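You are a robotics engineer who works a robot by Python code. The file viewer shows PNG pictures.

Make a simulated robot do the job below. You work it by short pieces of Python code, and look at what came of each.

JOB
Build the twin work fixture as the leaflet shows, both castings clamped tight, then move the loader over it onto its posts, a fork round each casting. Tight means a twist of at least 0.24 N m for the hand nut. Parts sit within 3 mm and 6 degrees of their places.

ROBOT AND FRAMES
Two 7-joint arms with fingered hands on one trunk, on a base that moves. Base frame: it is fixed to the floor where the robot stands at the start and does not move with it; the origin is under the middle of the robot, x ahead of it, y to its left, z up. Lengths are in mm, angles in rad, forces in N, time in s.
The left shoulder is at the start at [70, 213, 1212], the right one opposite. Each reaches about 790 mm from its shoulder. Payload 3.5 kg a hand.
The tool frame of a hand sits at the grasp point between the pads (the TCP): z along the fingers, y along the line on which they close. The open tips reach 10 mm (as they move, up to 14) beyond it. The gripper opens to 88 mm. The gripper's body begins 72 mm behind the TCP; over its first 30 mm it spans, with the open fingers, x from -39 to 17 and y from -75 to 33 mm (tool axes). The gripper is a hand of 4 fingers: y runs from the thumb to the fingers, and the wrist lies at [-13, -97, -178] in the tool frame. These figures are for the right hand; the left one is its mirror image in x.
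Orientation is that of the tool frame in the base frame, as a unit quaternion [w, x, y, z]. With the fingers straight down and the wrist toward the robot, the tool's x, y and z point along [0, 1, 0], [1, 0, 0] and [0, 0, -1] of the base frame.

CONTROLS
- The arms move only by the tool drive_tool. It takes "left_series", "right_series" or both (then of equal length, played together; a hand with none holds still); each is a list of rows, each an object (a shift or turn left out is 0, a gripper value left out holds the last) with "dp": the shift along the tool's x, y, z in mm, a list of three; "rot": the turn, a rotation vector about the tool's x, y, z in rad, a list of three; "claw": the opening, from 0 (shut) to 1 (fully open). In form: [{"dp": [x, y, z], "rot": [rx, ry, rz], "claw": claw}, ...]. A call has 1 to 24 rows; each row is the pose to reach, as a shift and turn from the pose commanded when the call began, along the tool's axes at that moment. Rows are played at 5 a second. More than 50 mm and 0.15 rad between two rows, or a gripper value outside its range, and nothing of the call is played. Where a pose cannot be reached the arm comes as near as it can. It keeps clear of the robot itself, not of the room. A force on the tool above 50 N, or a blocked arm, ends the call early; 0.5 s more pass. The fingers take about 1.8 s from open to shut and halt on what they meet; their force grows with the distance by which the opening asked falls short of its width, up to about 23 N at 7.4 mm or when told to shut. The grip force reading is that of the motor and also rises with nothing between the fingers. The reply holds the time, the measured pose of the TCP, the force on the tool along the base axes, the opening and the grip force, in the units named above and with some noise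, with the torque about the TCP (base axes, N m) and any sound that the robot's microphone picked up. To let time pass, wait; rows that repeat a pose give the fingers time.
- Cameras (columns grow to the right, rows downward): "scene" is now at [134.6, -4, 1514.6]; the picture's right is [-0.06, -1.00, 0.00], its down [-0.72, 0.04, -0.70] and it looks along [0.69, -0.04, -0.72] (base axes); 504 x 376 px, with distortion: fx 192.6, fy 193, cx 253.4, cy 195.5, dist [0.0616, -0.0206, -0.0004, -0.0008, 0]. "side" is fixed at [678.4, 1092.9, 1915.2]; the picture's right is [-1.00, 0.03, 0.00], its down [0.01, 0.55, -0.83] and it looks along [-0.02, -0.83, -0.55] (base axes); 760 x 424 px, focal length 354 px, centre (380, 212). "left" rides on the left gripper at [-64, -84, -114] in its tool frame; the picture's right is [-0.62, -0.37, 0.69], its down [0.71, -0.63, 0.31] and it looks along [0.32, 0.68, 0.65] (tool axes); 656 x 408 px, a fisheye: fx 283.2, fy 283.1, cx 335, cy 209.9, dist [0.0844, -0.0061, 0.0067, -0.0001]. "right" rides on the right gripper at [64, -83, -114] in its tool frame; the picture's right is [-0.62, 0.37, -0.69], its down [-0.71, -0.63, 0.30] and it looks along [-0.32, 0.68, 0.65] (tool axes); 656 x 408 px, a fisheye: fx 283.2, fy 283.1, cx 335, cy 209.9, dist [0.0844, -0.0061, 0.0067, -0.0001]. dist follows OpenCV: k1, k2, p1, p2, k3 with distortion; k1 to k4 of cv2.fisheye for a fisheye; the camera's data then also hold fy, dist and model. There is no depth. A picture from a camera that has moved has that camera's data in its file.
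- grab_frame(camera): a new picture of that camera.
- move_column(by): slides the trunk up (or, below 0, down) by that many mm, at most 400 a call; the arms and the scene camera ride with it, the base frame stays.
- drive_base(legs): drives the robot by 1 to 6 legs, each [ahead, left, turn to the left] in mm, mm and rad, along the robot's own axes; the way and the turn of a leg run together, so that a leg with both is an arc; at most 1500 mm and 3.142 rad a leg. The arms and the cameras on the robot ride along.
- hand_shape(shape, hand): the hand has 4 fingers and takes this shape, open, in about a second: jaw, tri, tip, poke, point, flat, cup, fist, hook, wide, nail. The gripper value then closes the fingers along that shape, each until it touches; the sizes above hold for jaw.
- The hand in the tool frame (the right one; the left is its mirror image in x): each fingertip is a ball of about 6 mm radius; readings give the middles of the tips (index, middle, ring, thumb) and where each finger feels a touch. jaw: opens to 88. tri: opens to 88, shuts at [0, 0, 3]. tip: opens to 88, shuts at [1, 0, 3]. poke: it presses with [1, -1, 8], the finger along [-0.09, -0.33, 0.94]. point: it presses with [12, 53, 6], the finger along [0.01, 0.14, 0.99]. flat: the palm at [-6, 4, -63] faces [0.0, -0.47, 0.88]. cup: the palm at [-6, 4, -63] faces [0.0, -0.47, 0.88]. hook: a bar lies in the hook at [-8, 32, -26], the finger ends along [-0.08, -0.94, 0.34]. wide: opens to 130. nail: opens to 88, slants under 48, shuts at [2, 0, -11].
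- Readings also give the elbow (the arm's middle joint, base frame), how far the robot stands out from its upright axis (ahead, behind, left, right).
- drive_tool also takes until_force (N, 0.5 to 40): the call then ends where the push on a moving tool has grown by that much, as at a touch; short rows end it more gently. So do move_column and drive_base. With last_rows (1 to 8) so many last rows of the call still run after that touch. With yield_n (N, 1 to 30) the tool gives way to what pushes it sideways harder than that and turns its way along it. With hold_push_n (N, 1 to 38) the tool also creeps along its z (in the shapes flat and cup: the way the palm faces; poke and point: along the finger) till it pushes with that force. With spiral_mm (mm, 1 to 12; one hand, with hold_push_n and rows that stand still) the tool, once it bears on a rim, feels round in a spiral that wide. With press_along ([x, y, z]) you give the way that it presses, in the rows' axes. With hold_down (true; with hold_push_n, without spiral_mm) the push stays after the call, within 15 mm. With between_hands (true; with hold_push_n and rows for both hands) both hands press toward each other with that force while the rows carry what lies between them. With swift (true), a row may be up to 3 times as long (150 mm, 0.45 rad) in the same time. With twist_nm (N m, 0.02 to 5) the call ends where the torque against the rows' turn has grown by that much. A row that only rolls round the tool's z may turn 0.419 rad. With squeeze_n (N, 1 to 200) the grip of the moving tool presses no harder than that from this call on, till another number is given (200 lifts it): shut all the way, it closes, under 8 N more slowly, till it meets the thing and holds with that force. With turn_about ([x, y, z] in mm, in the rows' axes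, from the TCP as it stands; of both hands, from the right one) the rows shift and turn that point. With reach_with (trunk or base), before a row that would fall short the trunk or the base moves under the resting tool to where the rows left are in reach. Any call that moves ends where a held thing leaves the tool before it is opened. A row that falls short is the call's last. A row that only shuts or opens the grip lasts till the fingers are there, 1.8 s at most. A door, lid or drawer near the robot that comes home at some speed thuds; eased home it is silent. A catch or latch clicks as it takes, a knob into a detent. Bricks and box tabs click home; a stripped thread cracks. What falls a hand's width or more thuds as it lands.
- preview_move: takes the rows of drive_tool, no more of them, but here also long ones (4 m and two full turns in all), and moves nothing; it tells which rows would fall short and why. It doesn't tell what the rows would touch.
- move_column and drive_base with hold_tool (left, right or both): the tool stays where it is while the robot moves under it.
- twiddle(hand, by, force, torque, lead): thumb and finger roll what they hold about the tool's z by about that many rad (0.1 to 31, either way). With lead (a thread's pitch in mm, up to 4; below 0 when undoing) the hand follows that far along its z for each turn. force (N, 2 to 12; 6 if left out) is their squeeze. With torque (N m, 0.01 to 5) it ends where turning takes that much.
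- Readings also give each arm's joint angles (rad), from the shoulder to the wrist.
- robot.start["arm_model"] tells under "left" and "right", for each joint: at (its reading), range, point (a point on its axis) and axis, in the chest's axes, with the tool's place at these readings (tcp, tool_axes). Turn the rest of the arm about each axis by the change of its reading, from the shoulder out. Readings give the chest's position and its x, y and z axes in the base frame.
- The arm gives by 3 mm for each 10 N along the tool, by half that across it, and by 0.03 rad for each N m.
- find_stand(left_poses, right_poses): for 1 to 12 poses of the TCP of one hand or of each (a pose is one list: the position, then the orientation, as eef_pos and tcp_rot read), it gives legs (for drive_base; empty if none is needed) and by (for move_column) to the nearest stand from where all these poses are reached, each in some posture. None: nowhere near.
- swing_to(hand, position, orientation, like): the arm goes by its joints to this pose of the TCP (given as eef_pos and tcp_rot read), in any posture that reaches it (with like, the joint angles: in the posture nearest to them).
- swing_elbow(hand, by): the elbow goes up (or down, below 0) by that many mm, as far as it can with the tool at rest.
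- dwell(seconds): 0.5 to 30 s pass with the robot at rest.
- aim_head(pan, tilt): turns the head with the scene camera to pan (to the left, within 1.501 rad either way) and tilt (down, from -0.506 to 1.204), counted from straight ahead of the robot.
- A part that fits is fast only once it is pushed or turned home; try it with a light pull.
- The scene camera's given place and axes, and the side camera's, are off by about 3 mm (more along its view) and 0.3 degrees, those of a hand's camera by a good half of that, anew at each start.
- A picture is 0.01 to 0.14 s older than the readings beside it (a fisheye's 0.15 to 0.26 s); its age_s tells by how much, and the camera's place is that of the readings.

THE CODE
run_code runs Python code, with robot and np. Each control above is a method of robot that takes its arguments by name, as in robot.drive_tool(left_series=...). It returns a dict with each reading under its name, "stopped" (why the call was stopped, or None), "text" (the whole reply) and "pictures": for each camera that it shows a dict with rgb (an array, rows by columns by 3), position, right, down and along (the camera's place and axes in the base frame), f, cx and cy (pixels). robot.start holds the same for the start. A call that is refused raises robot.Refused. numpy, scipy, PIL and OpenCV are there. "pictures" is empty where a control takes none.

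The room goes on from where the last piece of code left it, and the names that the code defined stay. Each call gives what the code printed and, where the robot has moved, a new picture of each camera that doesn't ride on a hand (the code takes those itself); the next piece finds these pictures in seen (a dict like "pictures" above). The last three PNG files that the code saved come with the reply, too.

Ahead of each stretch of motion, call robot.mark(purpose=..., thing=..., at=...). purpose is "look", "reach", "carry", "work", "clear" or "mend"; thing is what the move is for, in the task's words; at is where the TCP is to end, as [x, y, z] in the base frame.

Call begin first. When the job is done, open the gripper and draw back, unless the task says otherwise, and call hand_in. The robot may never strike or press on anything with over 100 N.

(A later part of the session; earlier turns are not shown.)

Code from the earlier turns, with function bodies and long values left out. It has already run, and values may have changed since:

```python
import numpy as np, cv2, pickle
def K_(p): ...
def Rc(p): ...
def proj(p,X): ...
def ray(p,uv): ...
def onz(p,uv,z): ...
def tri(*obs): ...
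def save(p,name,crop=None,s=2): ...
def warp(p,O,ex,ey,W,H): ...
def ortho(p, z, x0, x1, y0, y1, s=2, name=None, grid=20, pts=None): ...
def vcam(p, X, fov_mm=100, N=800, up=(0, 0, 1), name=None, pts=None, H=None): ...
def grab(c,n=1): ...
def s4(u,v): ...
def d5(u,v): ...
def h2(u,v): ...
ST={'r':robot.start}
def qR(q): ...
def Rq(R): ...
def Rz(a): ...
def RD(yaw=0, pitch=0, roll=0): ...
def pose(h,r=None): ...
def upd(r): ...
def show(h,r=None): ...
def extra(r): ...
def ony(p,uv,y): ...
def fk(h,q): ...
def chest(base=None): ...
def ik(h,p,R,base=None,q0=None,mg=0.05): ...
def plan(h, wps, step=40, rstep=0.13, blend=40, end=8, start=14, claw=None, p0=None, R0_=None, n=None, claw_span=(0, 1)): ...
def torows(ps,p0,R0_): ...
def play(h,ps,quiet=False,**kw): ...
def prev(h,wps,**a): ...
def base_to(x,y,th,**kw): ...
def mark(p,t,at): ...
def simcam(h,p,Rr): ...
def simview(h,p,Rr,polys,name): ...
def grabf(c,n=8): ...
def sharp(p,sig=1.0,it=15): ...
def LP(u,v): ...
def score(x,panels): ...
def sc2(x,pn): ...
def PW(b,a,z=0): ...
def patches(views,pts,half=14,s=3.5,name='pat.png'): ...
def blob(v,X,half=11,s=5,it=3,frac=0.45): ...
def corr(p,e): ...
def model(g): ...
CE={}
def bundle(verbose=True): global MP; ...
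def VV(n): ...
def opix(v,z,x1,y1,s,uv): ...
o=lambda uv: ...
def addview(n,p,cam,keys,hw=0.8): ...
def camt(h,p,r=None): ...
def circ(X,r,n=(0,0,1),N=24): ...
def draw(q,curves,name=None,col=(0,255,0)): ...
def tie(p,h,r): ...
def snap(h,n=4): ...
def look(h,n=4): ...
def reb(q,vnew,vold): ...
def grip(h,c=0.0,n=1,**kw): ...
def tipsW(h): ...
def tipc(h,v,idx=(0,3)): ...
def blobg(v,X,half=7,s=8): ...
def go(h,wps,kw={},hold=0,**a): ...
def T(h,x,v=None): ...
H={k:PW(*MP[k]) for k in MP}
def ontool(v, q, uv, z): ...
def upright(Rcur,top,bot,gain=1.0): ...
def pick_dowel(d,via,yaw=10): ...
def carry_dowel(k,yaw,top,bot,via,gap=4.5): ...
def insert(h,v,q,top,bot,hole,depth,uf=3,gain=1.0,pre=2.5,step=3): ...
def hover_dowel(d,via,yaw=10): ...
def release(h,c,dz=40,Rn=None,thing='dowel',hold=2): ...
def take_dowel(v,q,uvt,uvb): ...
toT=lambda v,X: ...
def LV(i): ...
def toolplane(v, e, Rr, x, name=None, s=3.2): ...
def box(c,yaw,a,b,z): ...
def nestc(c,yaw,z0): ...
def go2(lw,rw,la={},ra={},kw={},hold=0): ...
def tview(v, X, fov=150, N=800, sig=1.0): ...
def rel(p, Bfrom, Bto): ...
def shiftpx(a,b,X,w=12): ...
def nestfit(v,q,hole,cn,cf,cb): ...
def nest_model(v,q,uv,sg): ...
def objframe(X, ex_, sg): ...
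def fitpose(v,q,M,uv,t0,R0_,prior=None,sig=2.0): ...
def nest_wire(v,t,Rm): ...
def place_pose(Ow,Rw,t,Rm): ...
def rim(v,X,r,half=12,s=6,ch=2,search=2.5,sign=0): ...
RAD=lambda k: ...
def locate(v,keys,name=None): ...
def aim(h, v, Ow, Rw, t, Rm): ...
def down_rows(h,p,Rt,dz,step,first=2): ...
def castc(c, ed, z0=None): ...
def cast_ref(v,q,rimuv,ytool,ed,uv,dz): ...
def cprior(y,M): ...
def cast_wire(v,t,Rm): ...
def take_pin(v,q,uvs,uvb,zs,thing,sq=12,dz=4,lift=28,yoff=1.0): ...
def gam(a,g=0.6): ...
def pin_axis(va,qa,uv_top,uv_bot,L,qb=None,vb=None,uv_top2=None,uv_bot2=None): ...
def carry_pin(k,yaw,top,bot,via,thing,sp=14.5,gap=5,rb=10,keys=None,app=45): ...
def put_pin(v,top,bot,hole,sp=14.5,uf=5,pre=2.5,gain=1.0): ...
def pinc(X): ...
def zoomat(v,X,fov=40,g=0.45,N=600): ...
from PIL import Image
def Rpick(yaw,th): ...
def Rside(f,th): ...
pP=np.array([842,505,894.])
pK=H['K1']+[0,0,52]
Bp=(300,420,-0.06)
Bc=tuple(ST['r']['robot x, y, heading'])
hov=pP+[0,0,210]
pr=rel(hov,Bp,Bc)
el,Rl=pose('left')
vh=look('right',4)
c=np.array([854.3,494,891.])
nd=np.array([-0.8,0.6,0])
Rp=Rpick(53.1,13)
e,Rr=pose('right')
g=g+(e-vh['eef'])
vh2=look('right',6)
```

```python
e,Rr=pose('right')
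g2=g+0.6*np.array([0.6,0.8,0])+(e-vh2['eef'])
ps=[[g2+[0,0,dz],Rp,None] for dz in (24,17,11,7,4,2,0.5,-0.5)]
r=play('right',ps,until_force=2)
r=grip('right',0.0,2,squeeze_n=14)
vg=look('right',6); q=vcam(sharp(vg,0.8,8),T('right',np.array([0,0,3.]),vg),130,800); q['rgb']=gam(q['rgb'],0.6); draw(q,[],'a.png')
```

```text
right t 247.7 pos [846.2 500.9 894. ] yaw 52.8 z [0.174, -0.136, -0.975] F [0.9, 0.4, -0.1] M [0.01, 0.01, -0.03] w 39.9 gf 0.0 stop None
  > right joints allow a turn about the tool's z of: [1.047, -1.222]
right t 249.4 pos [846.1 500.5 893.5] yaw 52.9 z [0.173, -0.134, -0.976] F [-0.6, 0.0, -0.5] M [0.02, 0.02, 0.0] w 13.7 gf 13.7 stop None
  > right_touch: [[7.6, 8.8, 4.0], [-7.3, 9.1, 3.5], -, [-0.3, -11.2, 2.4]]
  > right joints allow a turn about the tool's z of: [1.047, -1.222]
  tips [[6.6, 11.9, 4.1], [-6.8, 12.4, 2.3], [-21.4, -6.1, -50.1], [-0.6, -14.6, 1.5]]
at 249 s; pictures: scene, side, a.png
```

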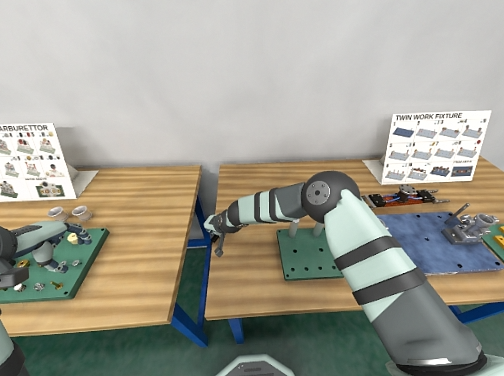

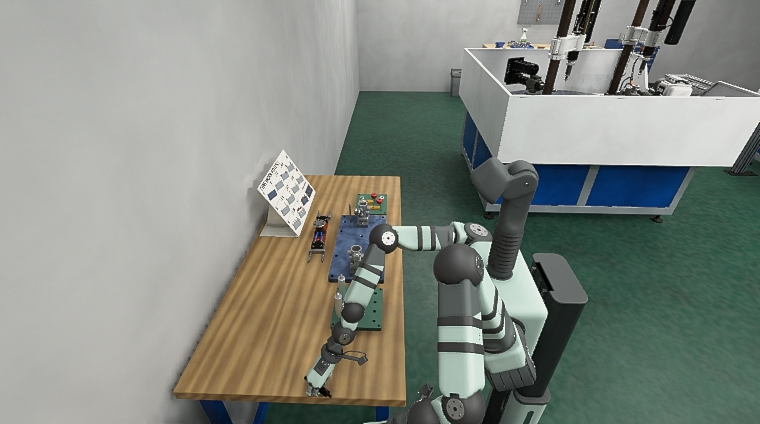

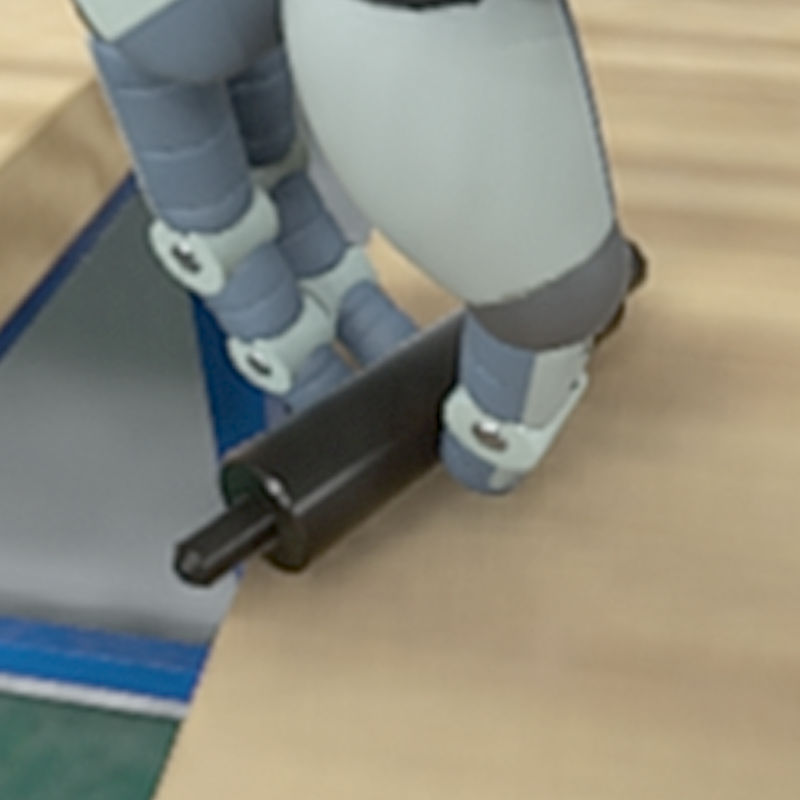

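```python
Bk=(330,-300,-0.06); Bc=tuple(ST['r']['robot x, y, heading'])
e,Rr=pose('right')
mark('carry','heel pin',pK)
r=go('right',[(e+[0,0,8],None),(e+[0,-14,22],None)],step=9,hold=2,blend=6)
print(r['right_fingertips'],r['right_mean force'])
vg2=look('right',6); q=vcam(sharp(vg2,0.8,8),T('right',np.array([0,0,3.]),vg2),130,800); q['rgb']=gam(q['rgb'],0.6); draw(q,[],'a.png')
pc=rel(np.array([818,-349,1100.]),Bk,Bc); print(pc)
e,Rr=pose('right')
wps=[(e+[-12,-20,70],Rpick(50,-5)),(pc,Rside(125,13))]
print(prev('right',wps))
```

```text
right t 250.8 pos [846.1 487.5 914.1] yaw 52.9 z [0.173, -0.134, -0.976] F [-0.3, 0.4, -2.3] M [-0.01, -0.01, -0.01] w 12.4 gf 14.2 stop None
  > right_touch: [[8.2, 8.1, 3.0], [-7.6, 8.1, 3.3], -, [0.4, -12.0, 1.5]]
  > right joints allow a turn about the tool's z of: [1.222, -1.396]
[[9.6, 12.3, 4.0], [-6.8, 12.4, 2.3], [-21.5, -4.3, -54.6], [-0.6, -14.6, 1.5]] [0.26, -0.25, -2.08]
[ 786.75  373.29 1100.  ]
16 every row is in reach
right fingertips at the last pose, as now bent (base frame): [[792.0, 382.0, 1108.0], [795.0, 379.0, 1092.0], [816.0, 322.0, 1091.0], [773.0, 364.0, 1099.0]]
every row is in reach
right fingertips at the last pose, as now bent (base frame): [[792.0, 382.0, 1108.0], [795.0, 379.0, 1092.0], [816.0, 322.0, 1091.0], [773.0, 364.0, 1099.0]]
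at 251 s; pictures: scene, side, a.png
```

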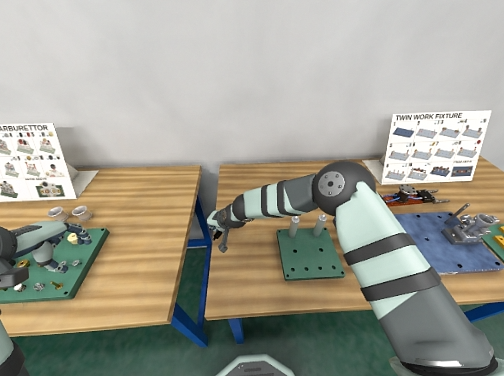

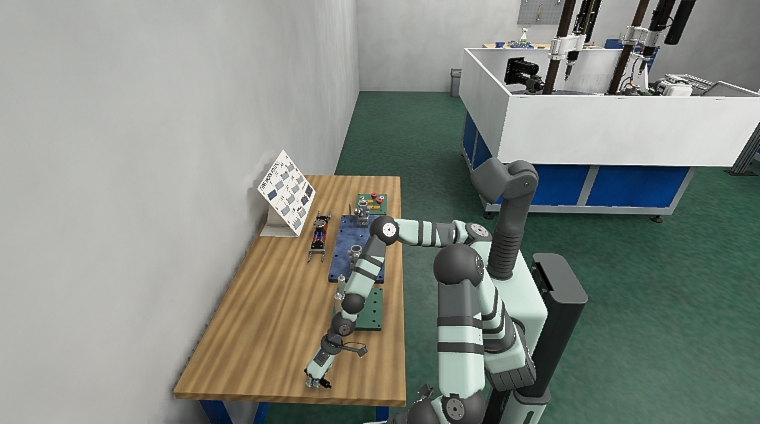

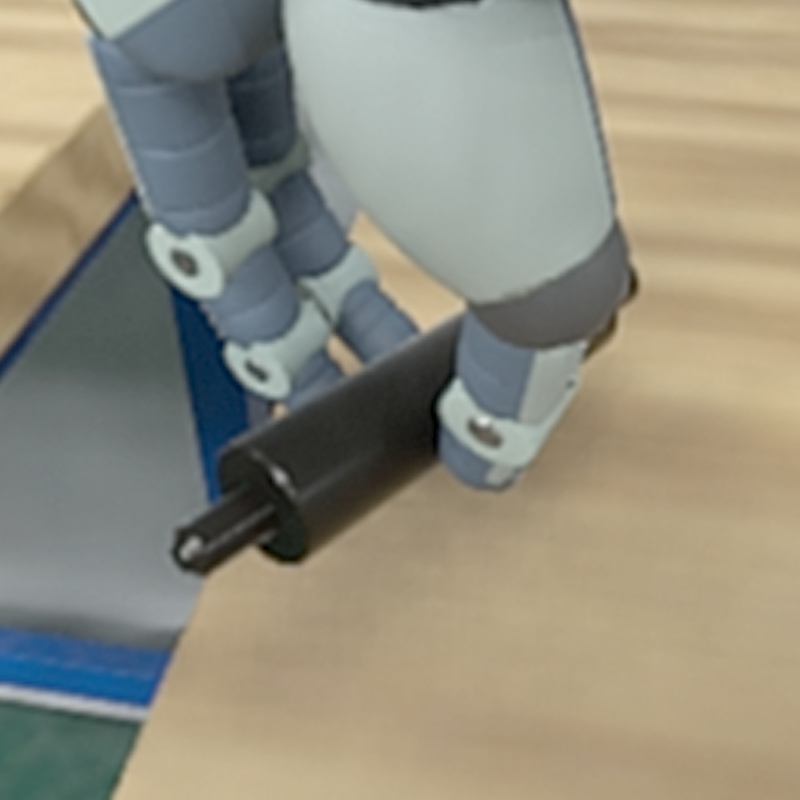

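```python
wps=[(e+[-12,-20,70],Rpick(50,-5)),(pc,Rside(125,18))]
r=go('right',wps,hold=2)
print(r['right_fingertips'],r['right_mean force'],r['right_elbow'],r['right_joint angles'])
vg3=look('right',6)
def tv(v,X=(0,0,3.),fov=130,g=0.6):
    q=vcam(sharp(v,0.8,8),T('',np.array(X,float),v),fov,800,up=-v['Rt'][:,2]); q['rgb']=gam(q['rgb'],g); return q
draw(tv(vg2),[],'a.png'); draw(tv(vg3),[],'b.png')
```

```text
right t 254.6 pos [ 788.1  371.6 1099.6] yaw 34.9 z [-0.545, 0.781, -0.304] F [-1.0, 0.3, -2.3] M [0.02, 0.0, 0.0] w 13.1 gf 14.3 stop None
  > right_touch: [[8.5, 8.1, 3.3], [-6.8, 8.3, 2.8], -, [0.5, -11.9, 1.5]]
  > right joints allow a turn about the tool's z of: [2.269, -1.047]
[[8.0, 11.4, 3.2], [-7.7, 11.7, 2.7], [-21.3, -2.3, -53.5], [1.0, -15.1, 3.0]] [-0.04, 0.01, -2.05] [574.2, 3.5, 1221.6] [1.679, 0.785, 1.213, 1.6, -0.014, -0.747, -0.333]
at 255 s; pictures: scene, side, a.png, b.png
```

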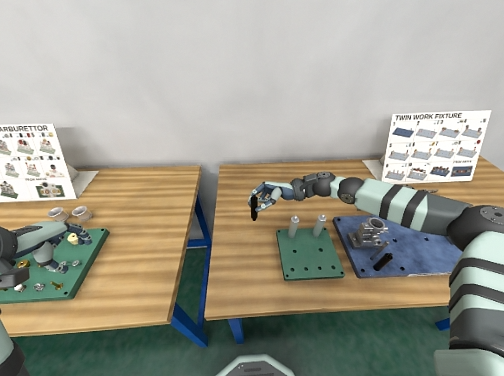

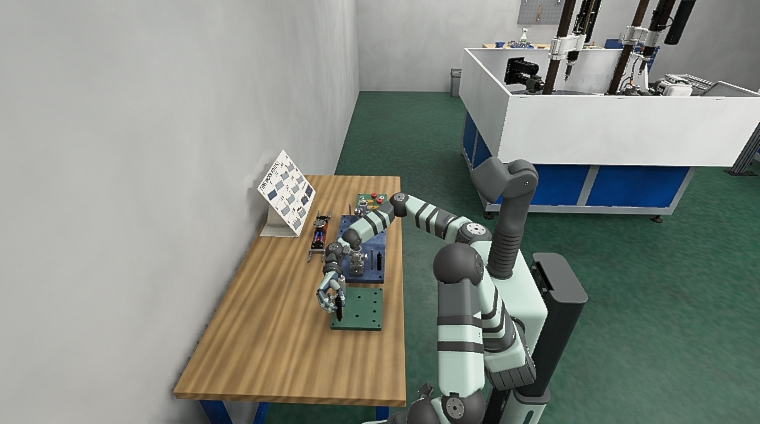

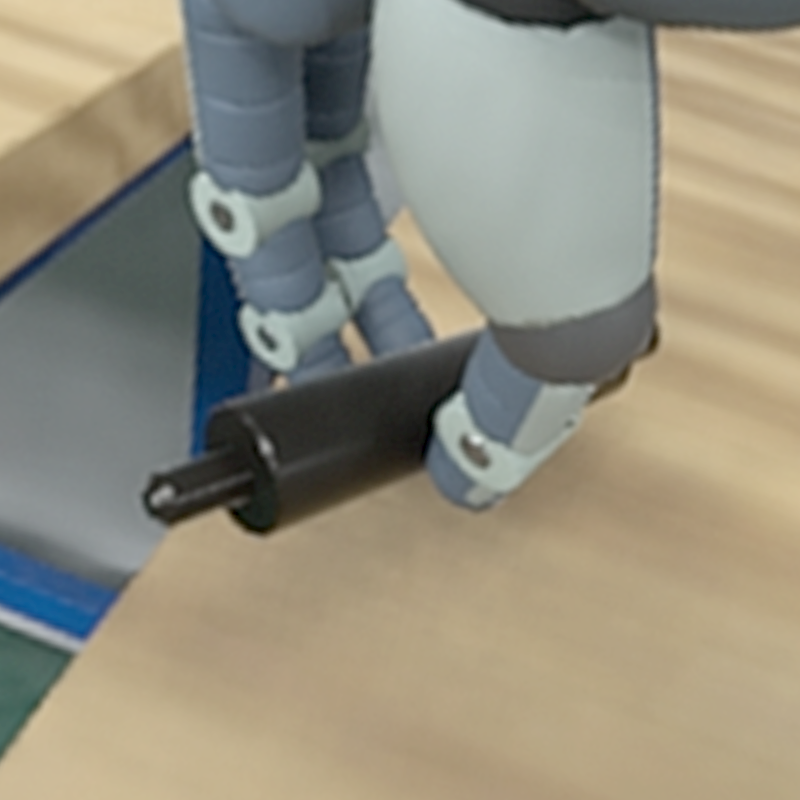

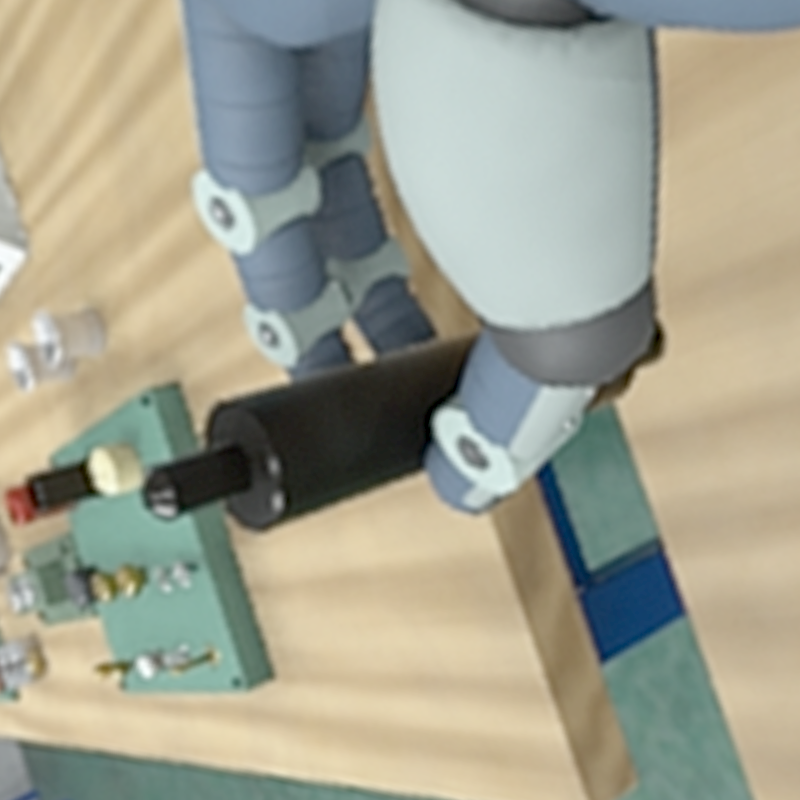

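```python
base_to(*Bk); r=ST['r']; print(r['right_eef_pos'],r['right_touch'])
vk=look('right',6); q=tv(vk)
def onplane(v,q,uv,ax,val):
    o=v['Rt'].T@(q['position']-v['eef']); d=v['Rt'].T@ray(q,uv)[0]; return o+d*(val-o[ax])/d[ax]
for uv in [(243,465),(160,493),(440,402)]: print(uv,onplane(vk,q,uv,1,-1.5))
def pinmodel(v,top,ax,rb=9.3,L=77.3):
    n=v['Rt']@ax
    return [circ(T('',top,v),rb,n),circ(T('',top+ax*L,v),rb,n),circ(T('',top+ax*(L+14.5),v),5,n),circ(T('',top-ax*13,v),4,n)]
top=onplane(vk,q,(243,465),1,-1.5); th=np.radians(18); ax=np.array([-np.cos(th),0,np.sin(th)])
draw(q,pinmodel(vk,top,ax),'a.png'); save(vk,'b.png')
```

```text
base [326.4, -299.5, -0.058] None
  > right_touch: [[7.6, 8.5, 3.1], [-6.9, 7.8, 2.7], -, [1.4, -12.2, 2.1]]
[818.1, -354.6, 1099.9] [[7.6, 8.5, 3.1], [-6.9, 7.8, 2.7], None, [1.4, -12.2, 2.1]]
(243, 465) [29.5 -1.5 -4.3]
(160, 493) [42.13 -1.5  -7.91]
(440, 402) [-7.28 -1.5   7.11]
at 259 s; pictures: scene, side, a.png, b.png
```

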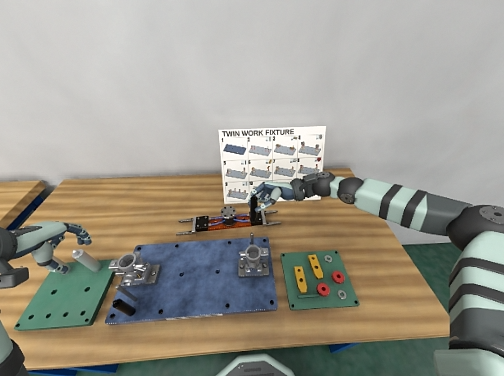

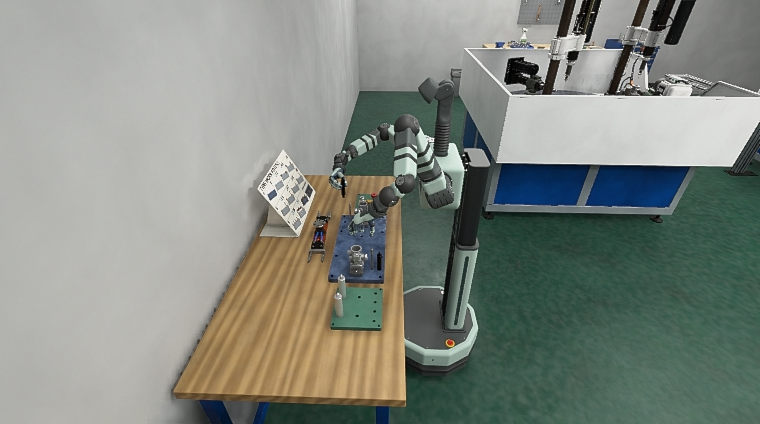

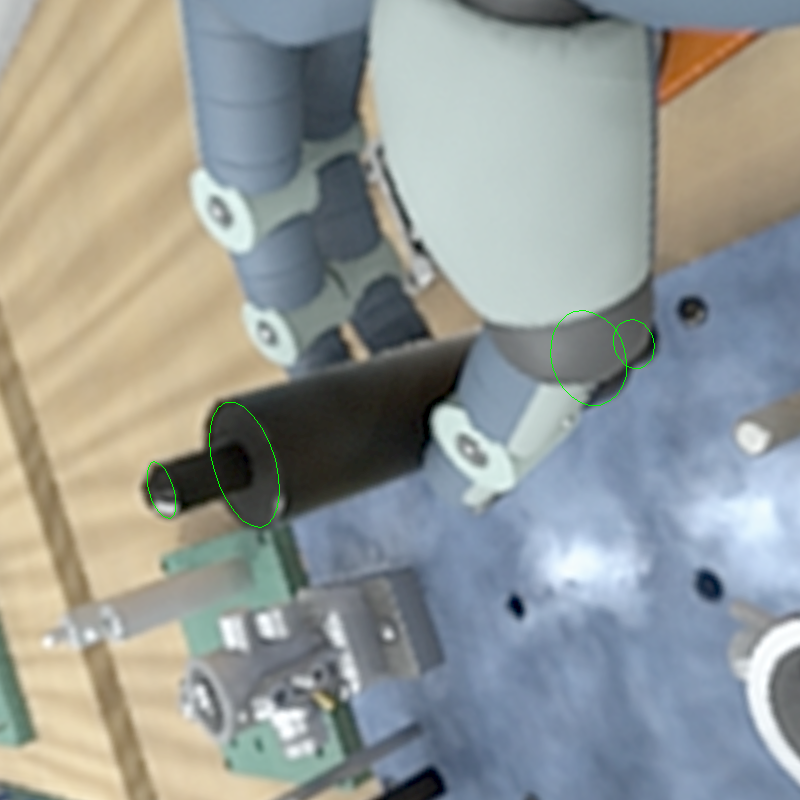

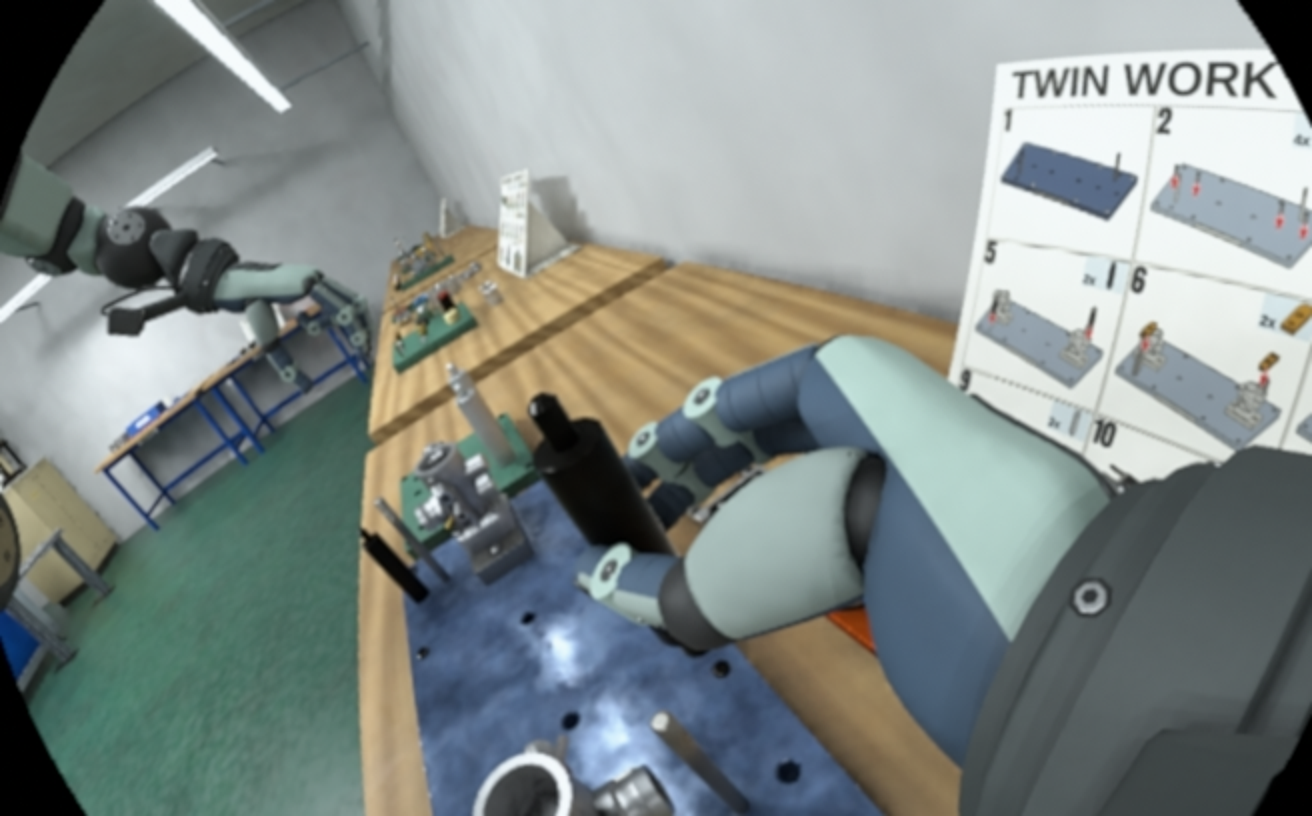

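```python
vl=look('left',6); sc=corr(grabf('scene',6),CE['scene']); sd=corr(grabf('side',6),CE['side'])
Xm=T('',top+ax*45,vk)
ims=[]
for w_ in (vl,sc,sd):
    q_=vcam(sharp(w_,0.8,8),Xm,150,600); q_['rgb']=gam(q_['rgb'],0.7); ims.append(np.array(draw(q_,pinmodel(vk,top,ax))))
Image.fromarray(np.hstack(ims)).save('a.png')
print(H.keys())
q_=vcam(sharp(vk,0.8,8),np.array([790,-290,902.]),220,800); draw(q_,[circ(H[k],7) for k in H],'b.png')
q_=vcam(sharp(vl,0.8,8),np.array([790,-290,902.]),260,800); draw(q_,[circ(H[k],7) for k in H],'c.png')
```

```text
dict_keys(['F0', 'B0', 'F1', 'B1', 'F2', 'B2', 'F3', 'B3', 'H0', 'H1', 'H2', 'H3', 'H4', 'H5', 'K0', 'K1'])
at 259 s; pictures: a.png, b.png, c.png
```

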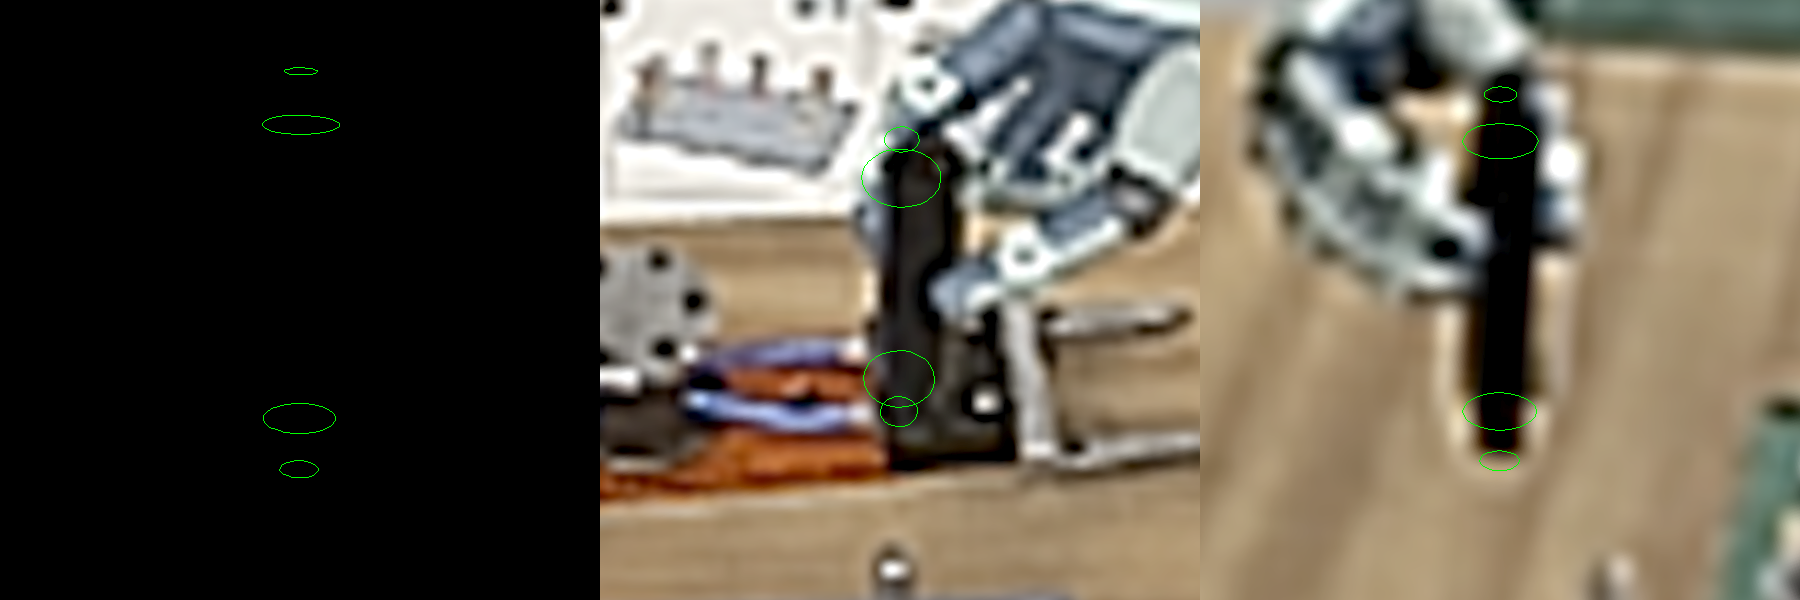

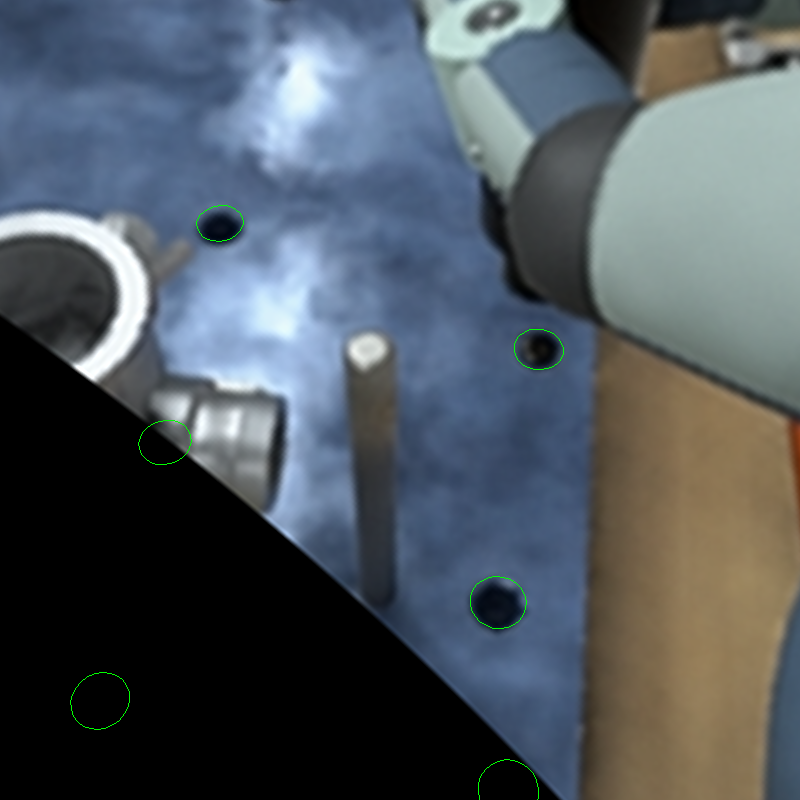

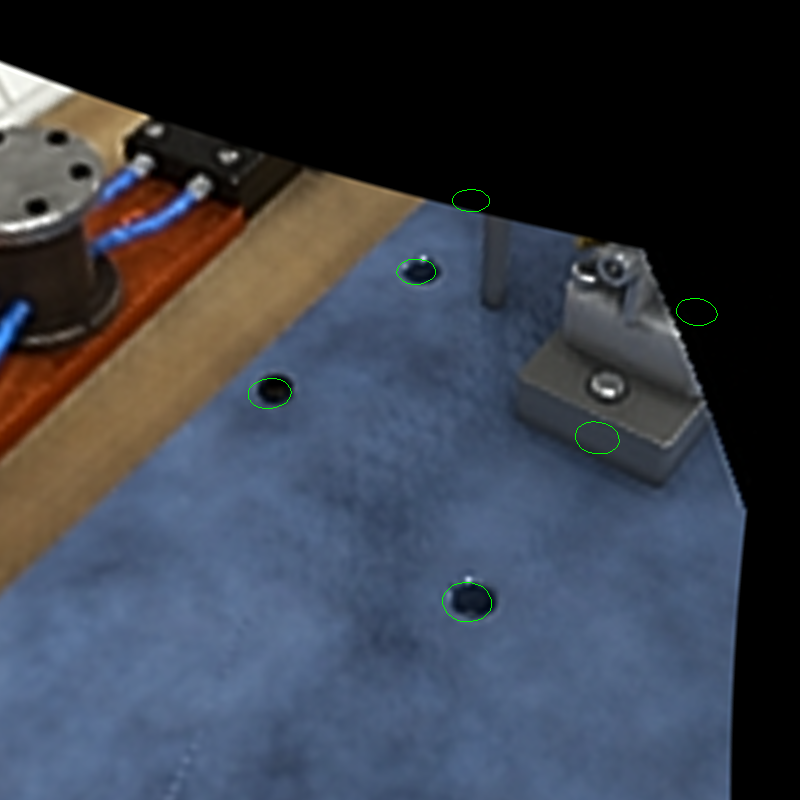

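```python
top=onplane(vk,q,(243,465),1,-2.2); endp=onplane(vk,q,(637,345),1,-1.0); print(top,endp,np.linalg.norm(endp-top))
ax=(endp-top)/np.linalg.norm(endp-top); print(ax,np.degrees(np.arcsin(ax[2])))
endp=top+ax*92
Rn,ang=upright(Rside(125,18),top,endp); print(ang)
vk2=locate(vk,'K1 B2 H3 H2')
e,Rr=pose('right'); off=e-vk2['eef']; print(off)
p1=H['K1']+[0,0,6]-Rn@endp+off; print(p1)
mark('carry','heel pin',p1-[0,0,20.5])
r=go('right',[(p1+[2,-2,110],Rn),(p1+[0,0,20],Rn),(p1,Rn)],step=30,hold=2,end=5)
print(r['right_fingertips'],r['right_elbow'])
vm=look('right',6); vl=look('left',8)
q=tv(vm,(-20,0,10),160); draw(q,pinmodel(vm,top,ax)+[circ(H[k],7) for k in H],'a.png')
q_=vcam(sharp(vl,0.8,8),H['K1']+[0,0,10],100,800); q_['rgb']=gam(q_['rgb'],0.6); draw(q_,pinmodel(vm,top,ax)+[circ(H[k],7) for k in H],'b.png');draw(q_,[],'c.png')
```

```text
[29.79 -2.2  -5.24] [-59.77  -1.    25.87] 94.82283945416263
[-0.94  0.01  0.33] 19.155249520592406
1.3652825550408618
locate [ 0.48  0.11  0.48  0.51 -0.14 -0.02] res mm [('K1', [-0.4, -0.3]), ('B2', [-0.1, 0.3]), ('H3', [0.5, -0.8]), ('H2', [0.5, -0.5])]
[-0.49 -0.16 -0.54]
[ 821.55 -351.66  969.69]
right t 260.7 pos [ 822.2 -351.5  968.9] yaw 34.9 z [-0.544, 0.772, -0.329] F [-0.7, 0.4, -1.9] M [-0.04, -0.01, -0.02] w 12.6 gf 14.0 stop None
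  > right_touch: [[8.2, 7.2, 3.0], [-6.8, 7.9, 3.6], -, [1.2, -11.9, 2.3]]
  > right joints allow a turn about the tool's z of: [2.269, -0.698]
[[8.0, 11.4, 3.2], [-7.0, 12.3, 3.4], [-21.3, -2.3, -53.5], [0.9, -15.5, 3.2]] [625.6, -689.2, 1163.9]
at 261 s; pictures: scene, side, a.png, b.png, c.png
```

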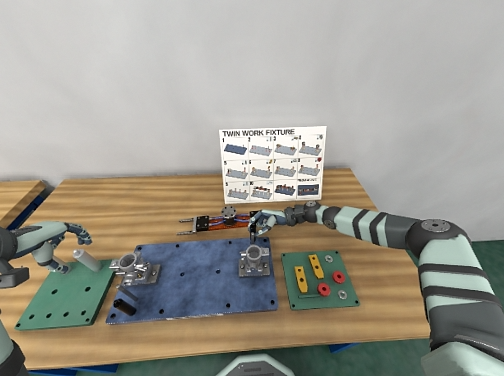

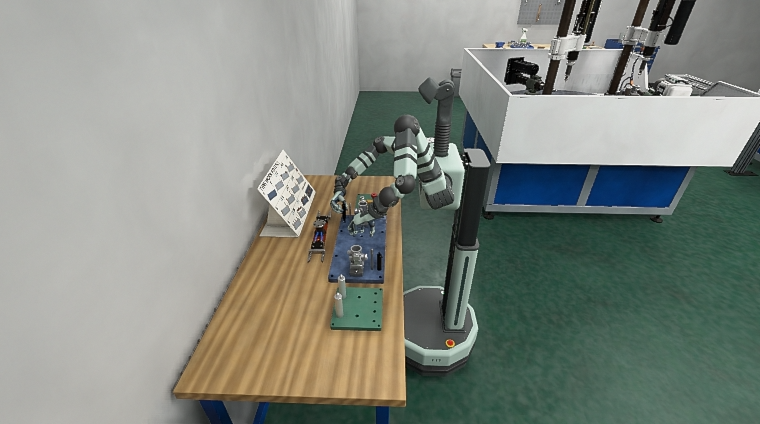

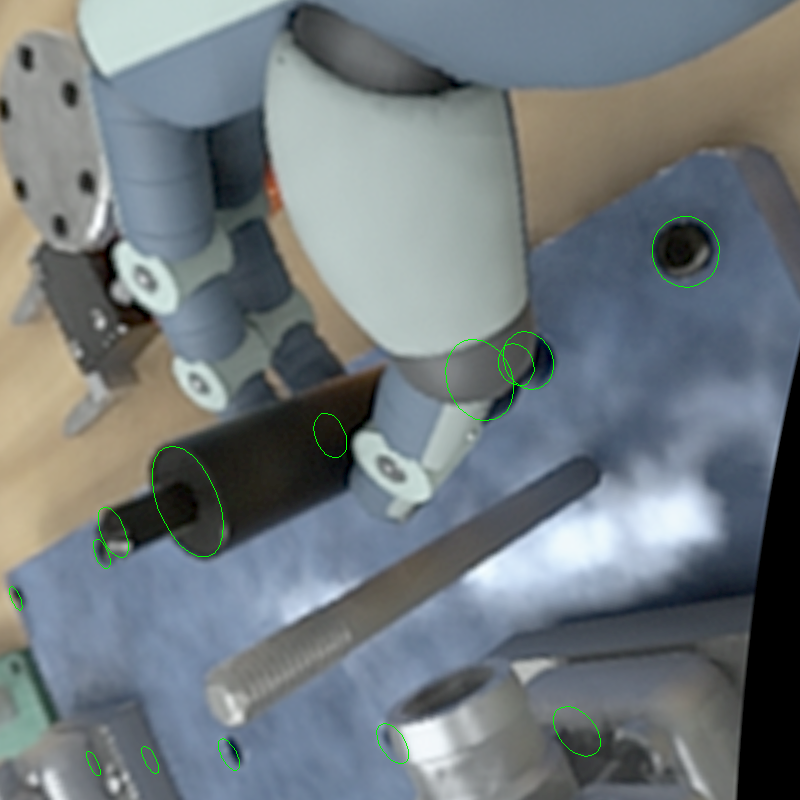

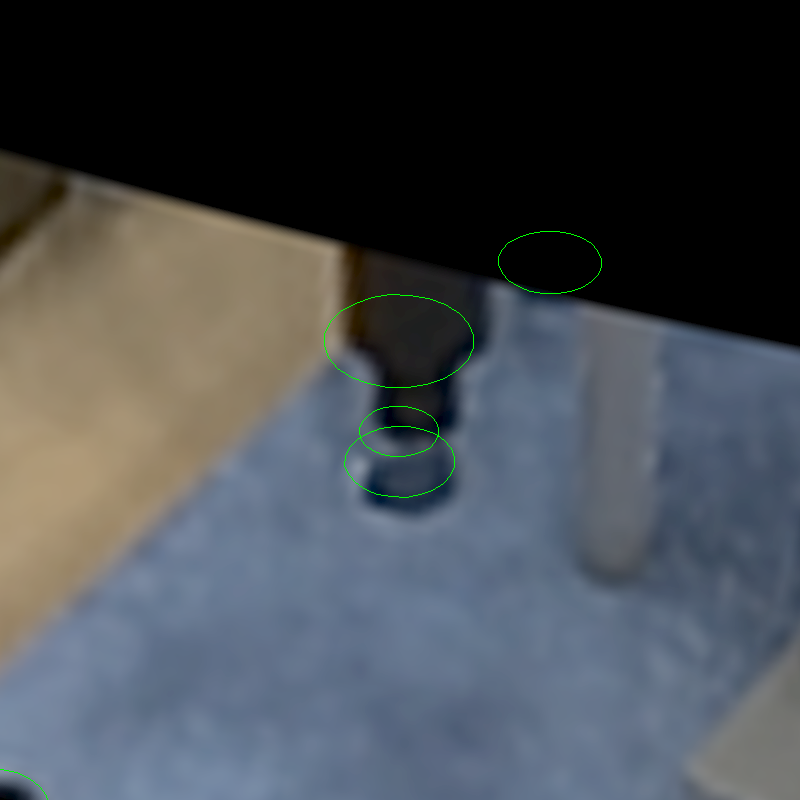

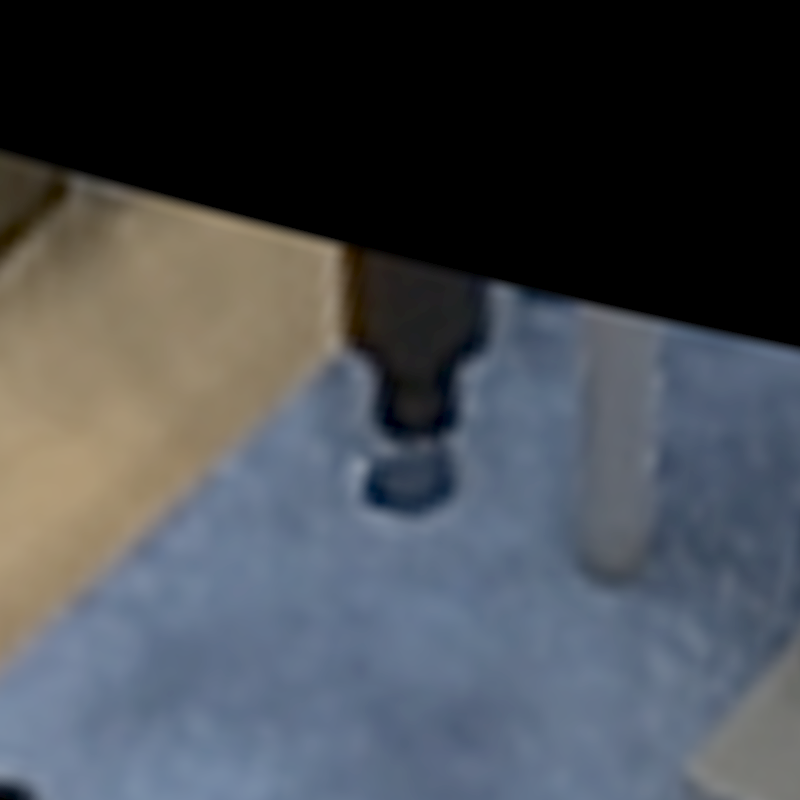

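```python
vm2=locate(vm,'B3 H2')
vl2=locate(vl,'B2 H3 H2')
qL=vcam(sharp(vl2,0.8,8),H['K1']+[0,0,10],60,800); qL['rgb']=gam(qL['rgb'],0.6)
draw(qL,pinmodel(vm2,top,ax)+[circ(H['K1'],6.5)],'a.png')
qz=tv(vg3,(-52,0,22),50); draw(qz,pinmodel(vg3,top,ax),'b.png')
qz2=tv(vm2,(-52,0,22),50); draw(qz2,pinmodel(vm2,top,ax)+[circ(H['K1'],6.5)],'c.png')
print(T('',endp,vm2),H['K1'])
```

```text
locate [-0.45 -0.42  0.87  1.03  0.46 -0.24] res mm [('B3', [0.0, 0.1]), ('H2', [0.0, -3.0])]
locate [ 1.34 -1.19  0.2  -0.64 -0.65  0.25] res mm [('B2', [0.3, -0.4]), ('H3', [-0.7, 0.5]), ('H2', [-0.5, 0.9])]
[ 817.45 -348.9   907.78] [ 817.79 -348.6   902.12]
at 261 s; pictures: a.png, b.png, c.png
```

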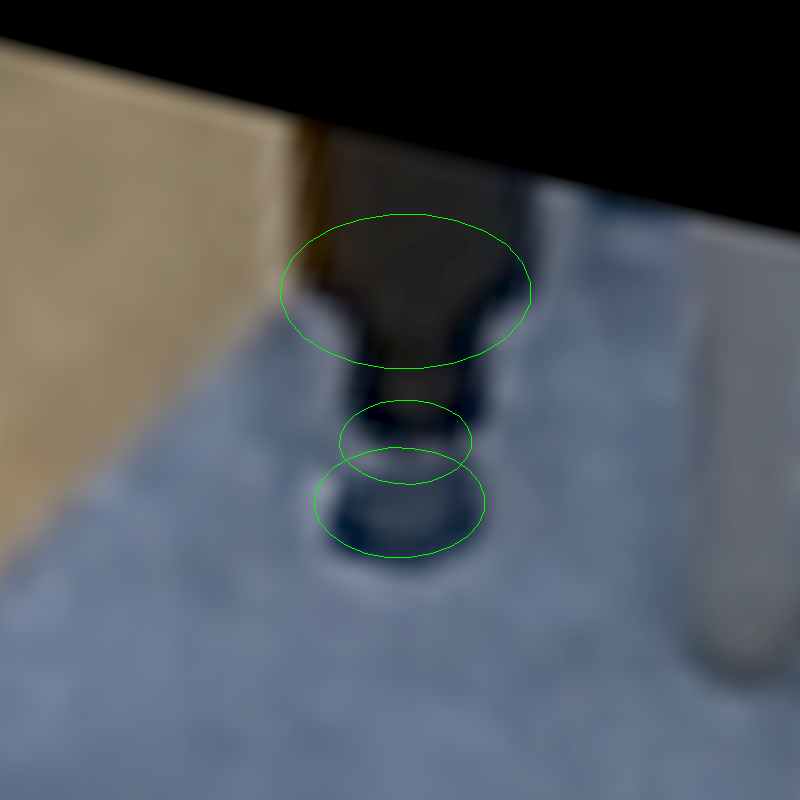

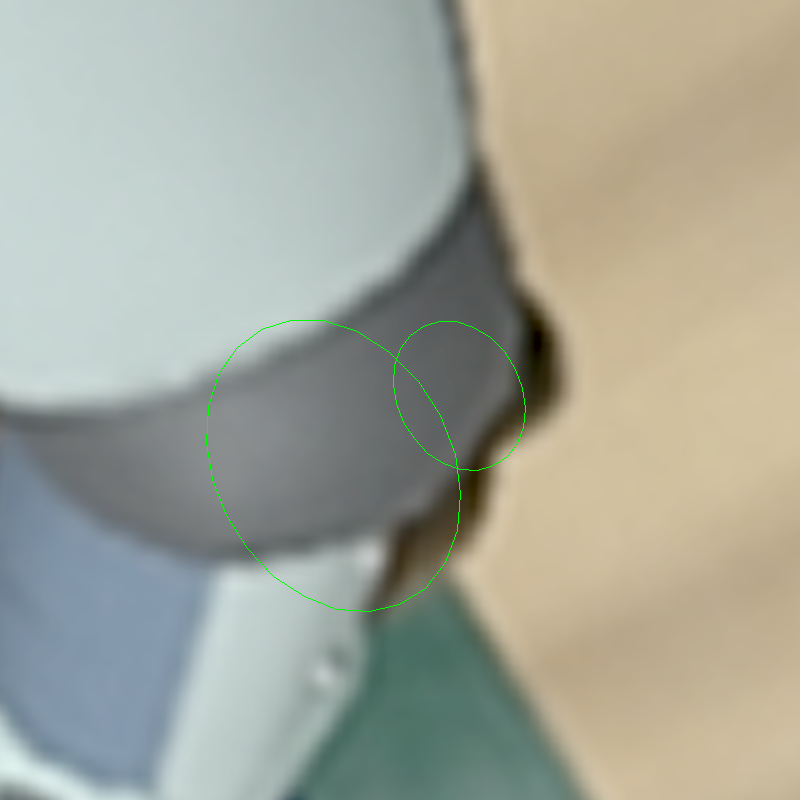

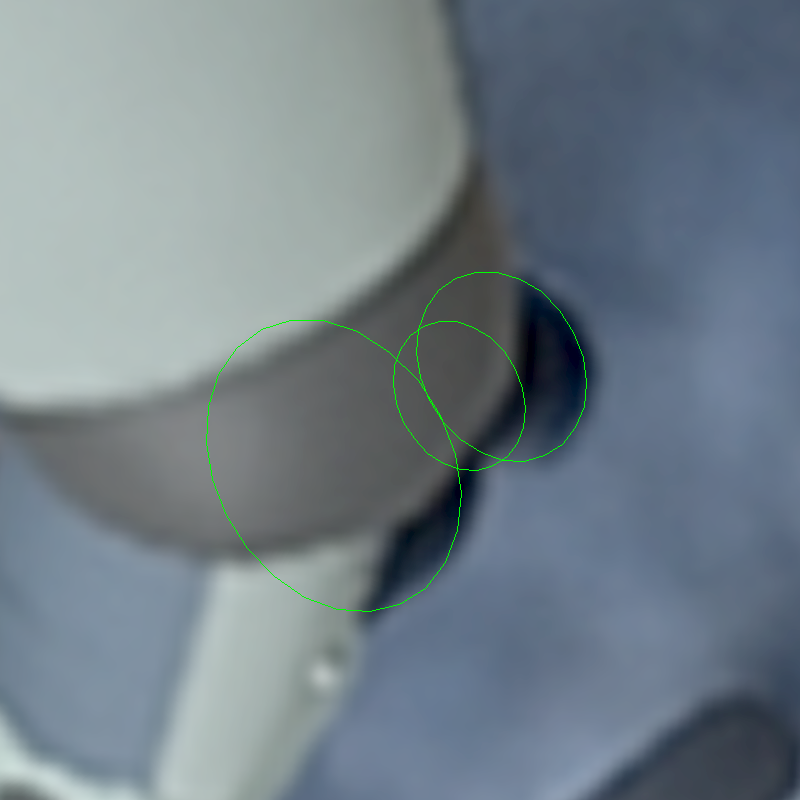

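```python
Xe=tri((qz2,(500-12,355+4)),(qL,(417-6,405-13))); print(Xe)
Xe=Xe[0] if isinstance(Xe,tuple) else Xe
endt=toT(vm2,Xe); print(endt,endp,np.linalg.norm(endt-top))
for yy in (-1.5,-2.2,0): 
    t_=onplane(vk,tv(vk),(243,465),1,yy); a_=(endt-t_); print(yy,t_,np.linalg.norm(a_),t_+a_*(t_[0]/-a_[0]),upright(vm2['Rt'],t_,endt)[1])
```

```text
(array([ 818.68, -353.05,  909.11]), [0.6, 0.6])
[-57.21  -2.41  20.63] [-57.11  -1.04  24.94] 90.76843215196362
-1.5 [29.5 -1.5 -4.3] 90.2288345771461 [-0.   -1.81  4.18] 3.3667573238477413
-2.2 [29.79 -2.2  -5.24] 90.76843215196362 [ 0.   -2.27  3.62] 2.717731078793081
0 [28.88  0.   -2.27] 89.11708054585634 [-0.   -0.81  5.41] 4.820281534076424
at 261 s; pictures: none, as the robot has not moved
```

```python
top=np.array([29.8,-2.2,-5.2]); ax=(endt-top)/np.linalg.norm(endt-top)
r=insert('right',vm2,None,top,endt,H['K1'],16.5,uf=4,gain=1.0,pre=3,step=2.5)
vm=look('right',6); vl=look('left',8); vl2=locate(vl,'B2 H3 H2')
qL=vcam(sharp(vl2,0.8,8),H['K1']+[0,0,10],60,800); qL['rgb']=gam(qL['rgb'],0.6)
draw(qL,[circ(H['K1'],6.5)],'a.png')
q=tv(vm,(-20,0,10),160); draw(q,pinmodel(vm,top,ax,L=76.5)+[circ(H[k],7) for k in H],'b.png')
```

```text
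tilt 2.7 shift [-0.89  4.45 -6.99]
right t 263.2 pos [ 821.8 -349.   946.7] yaw 35.1 z [-0.55, 0.785, -0.285] F [-0.2, 0.3, 0.3] M [-0.02, -0.02, 0.01] w 13.1 gf 13.9 stop None
  > right_touch: [[7.7, 8.1, 2.3], [-7.5, 7.7, 3.5], -, [2.5, -11.2, 2.0]]
  > right joints allow a turn about the tool's z of: [2.269, -0.698]
end [ 818.   -347.44  885.97] [[8.0, 11.4, 3.2], [-7.0, 12.3, 3.4], [-21.3, -2.3, -53.5], [1.7, -15.5, 1.6]]
locate [ 1.39 -1.14  0.18 -0.6  -0.66  0.28] res mm [('B2', [0.3, -0.4]), ('H3', [-0.8, 0.4]), ('H2', [-0.5, 1.0])]
at 263 s; pictures: scene, side, a.png, b.png
```

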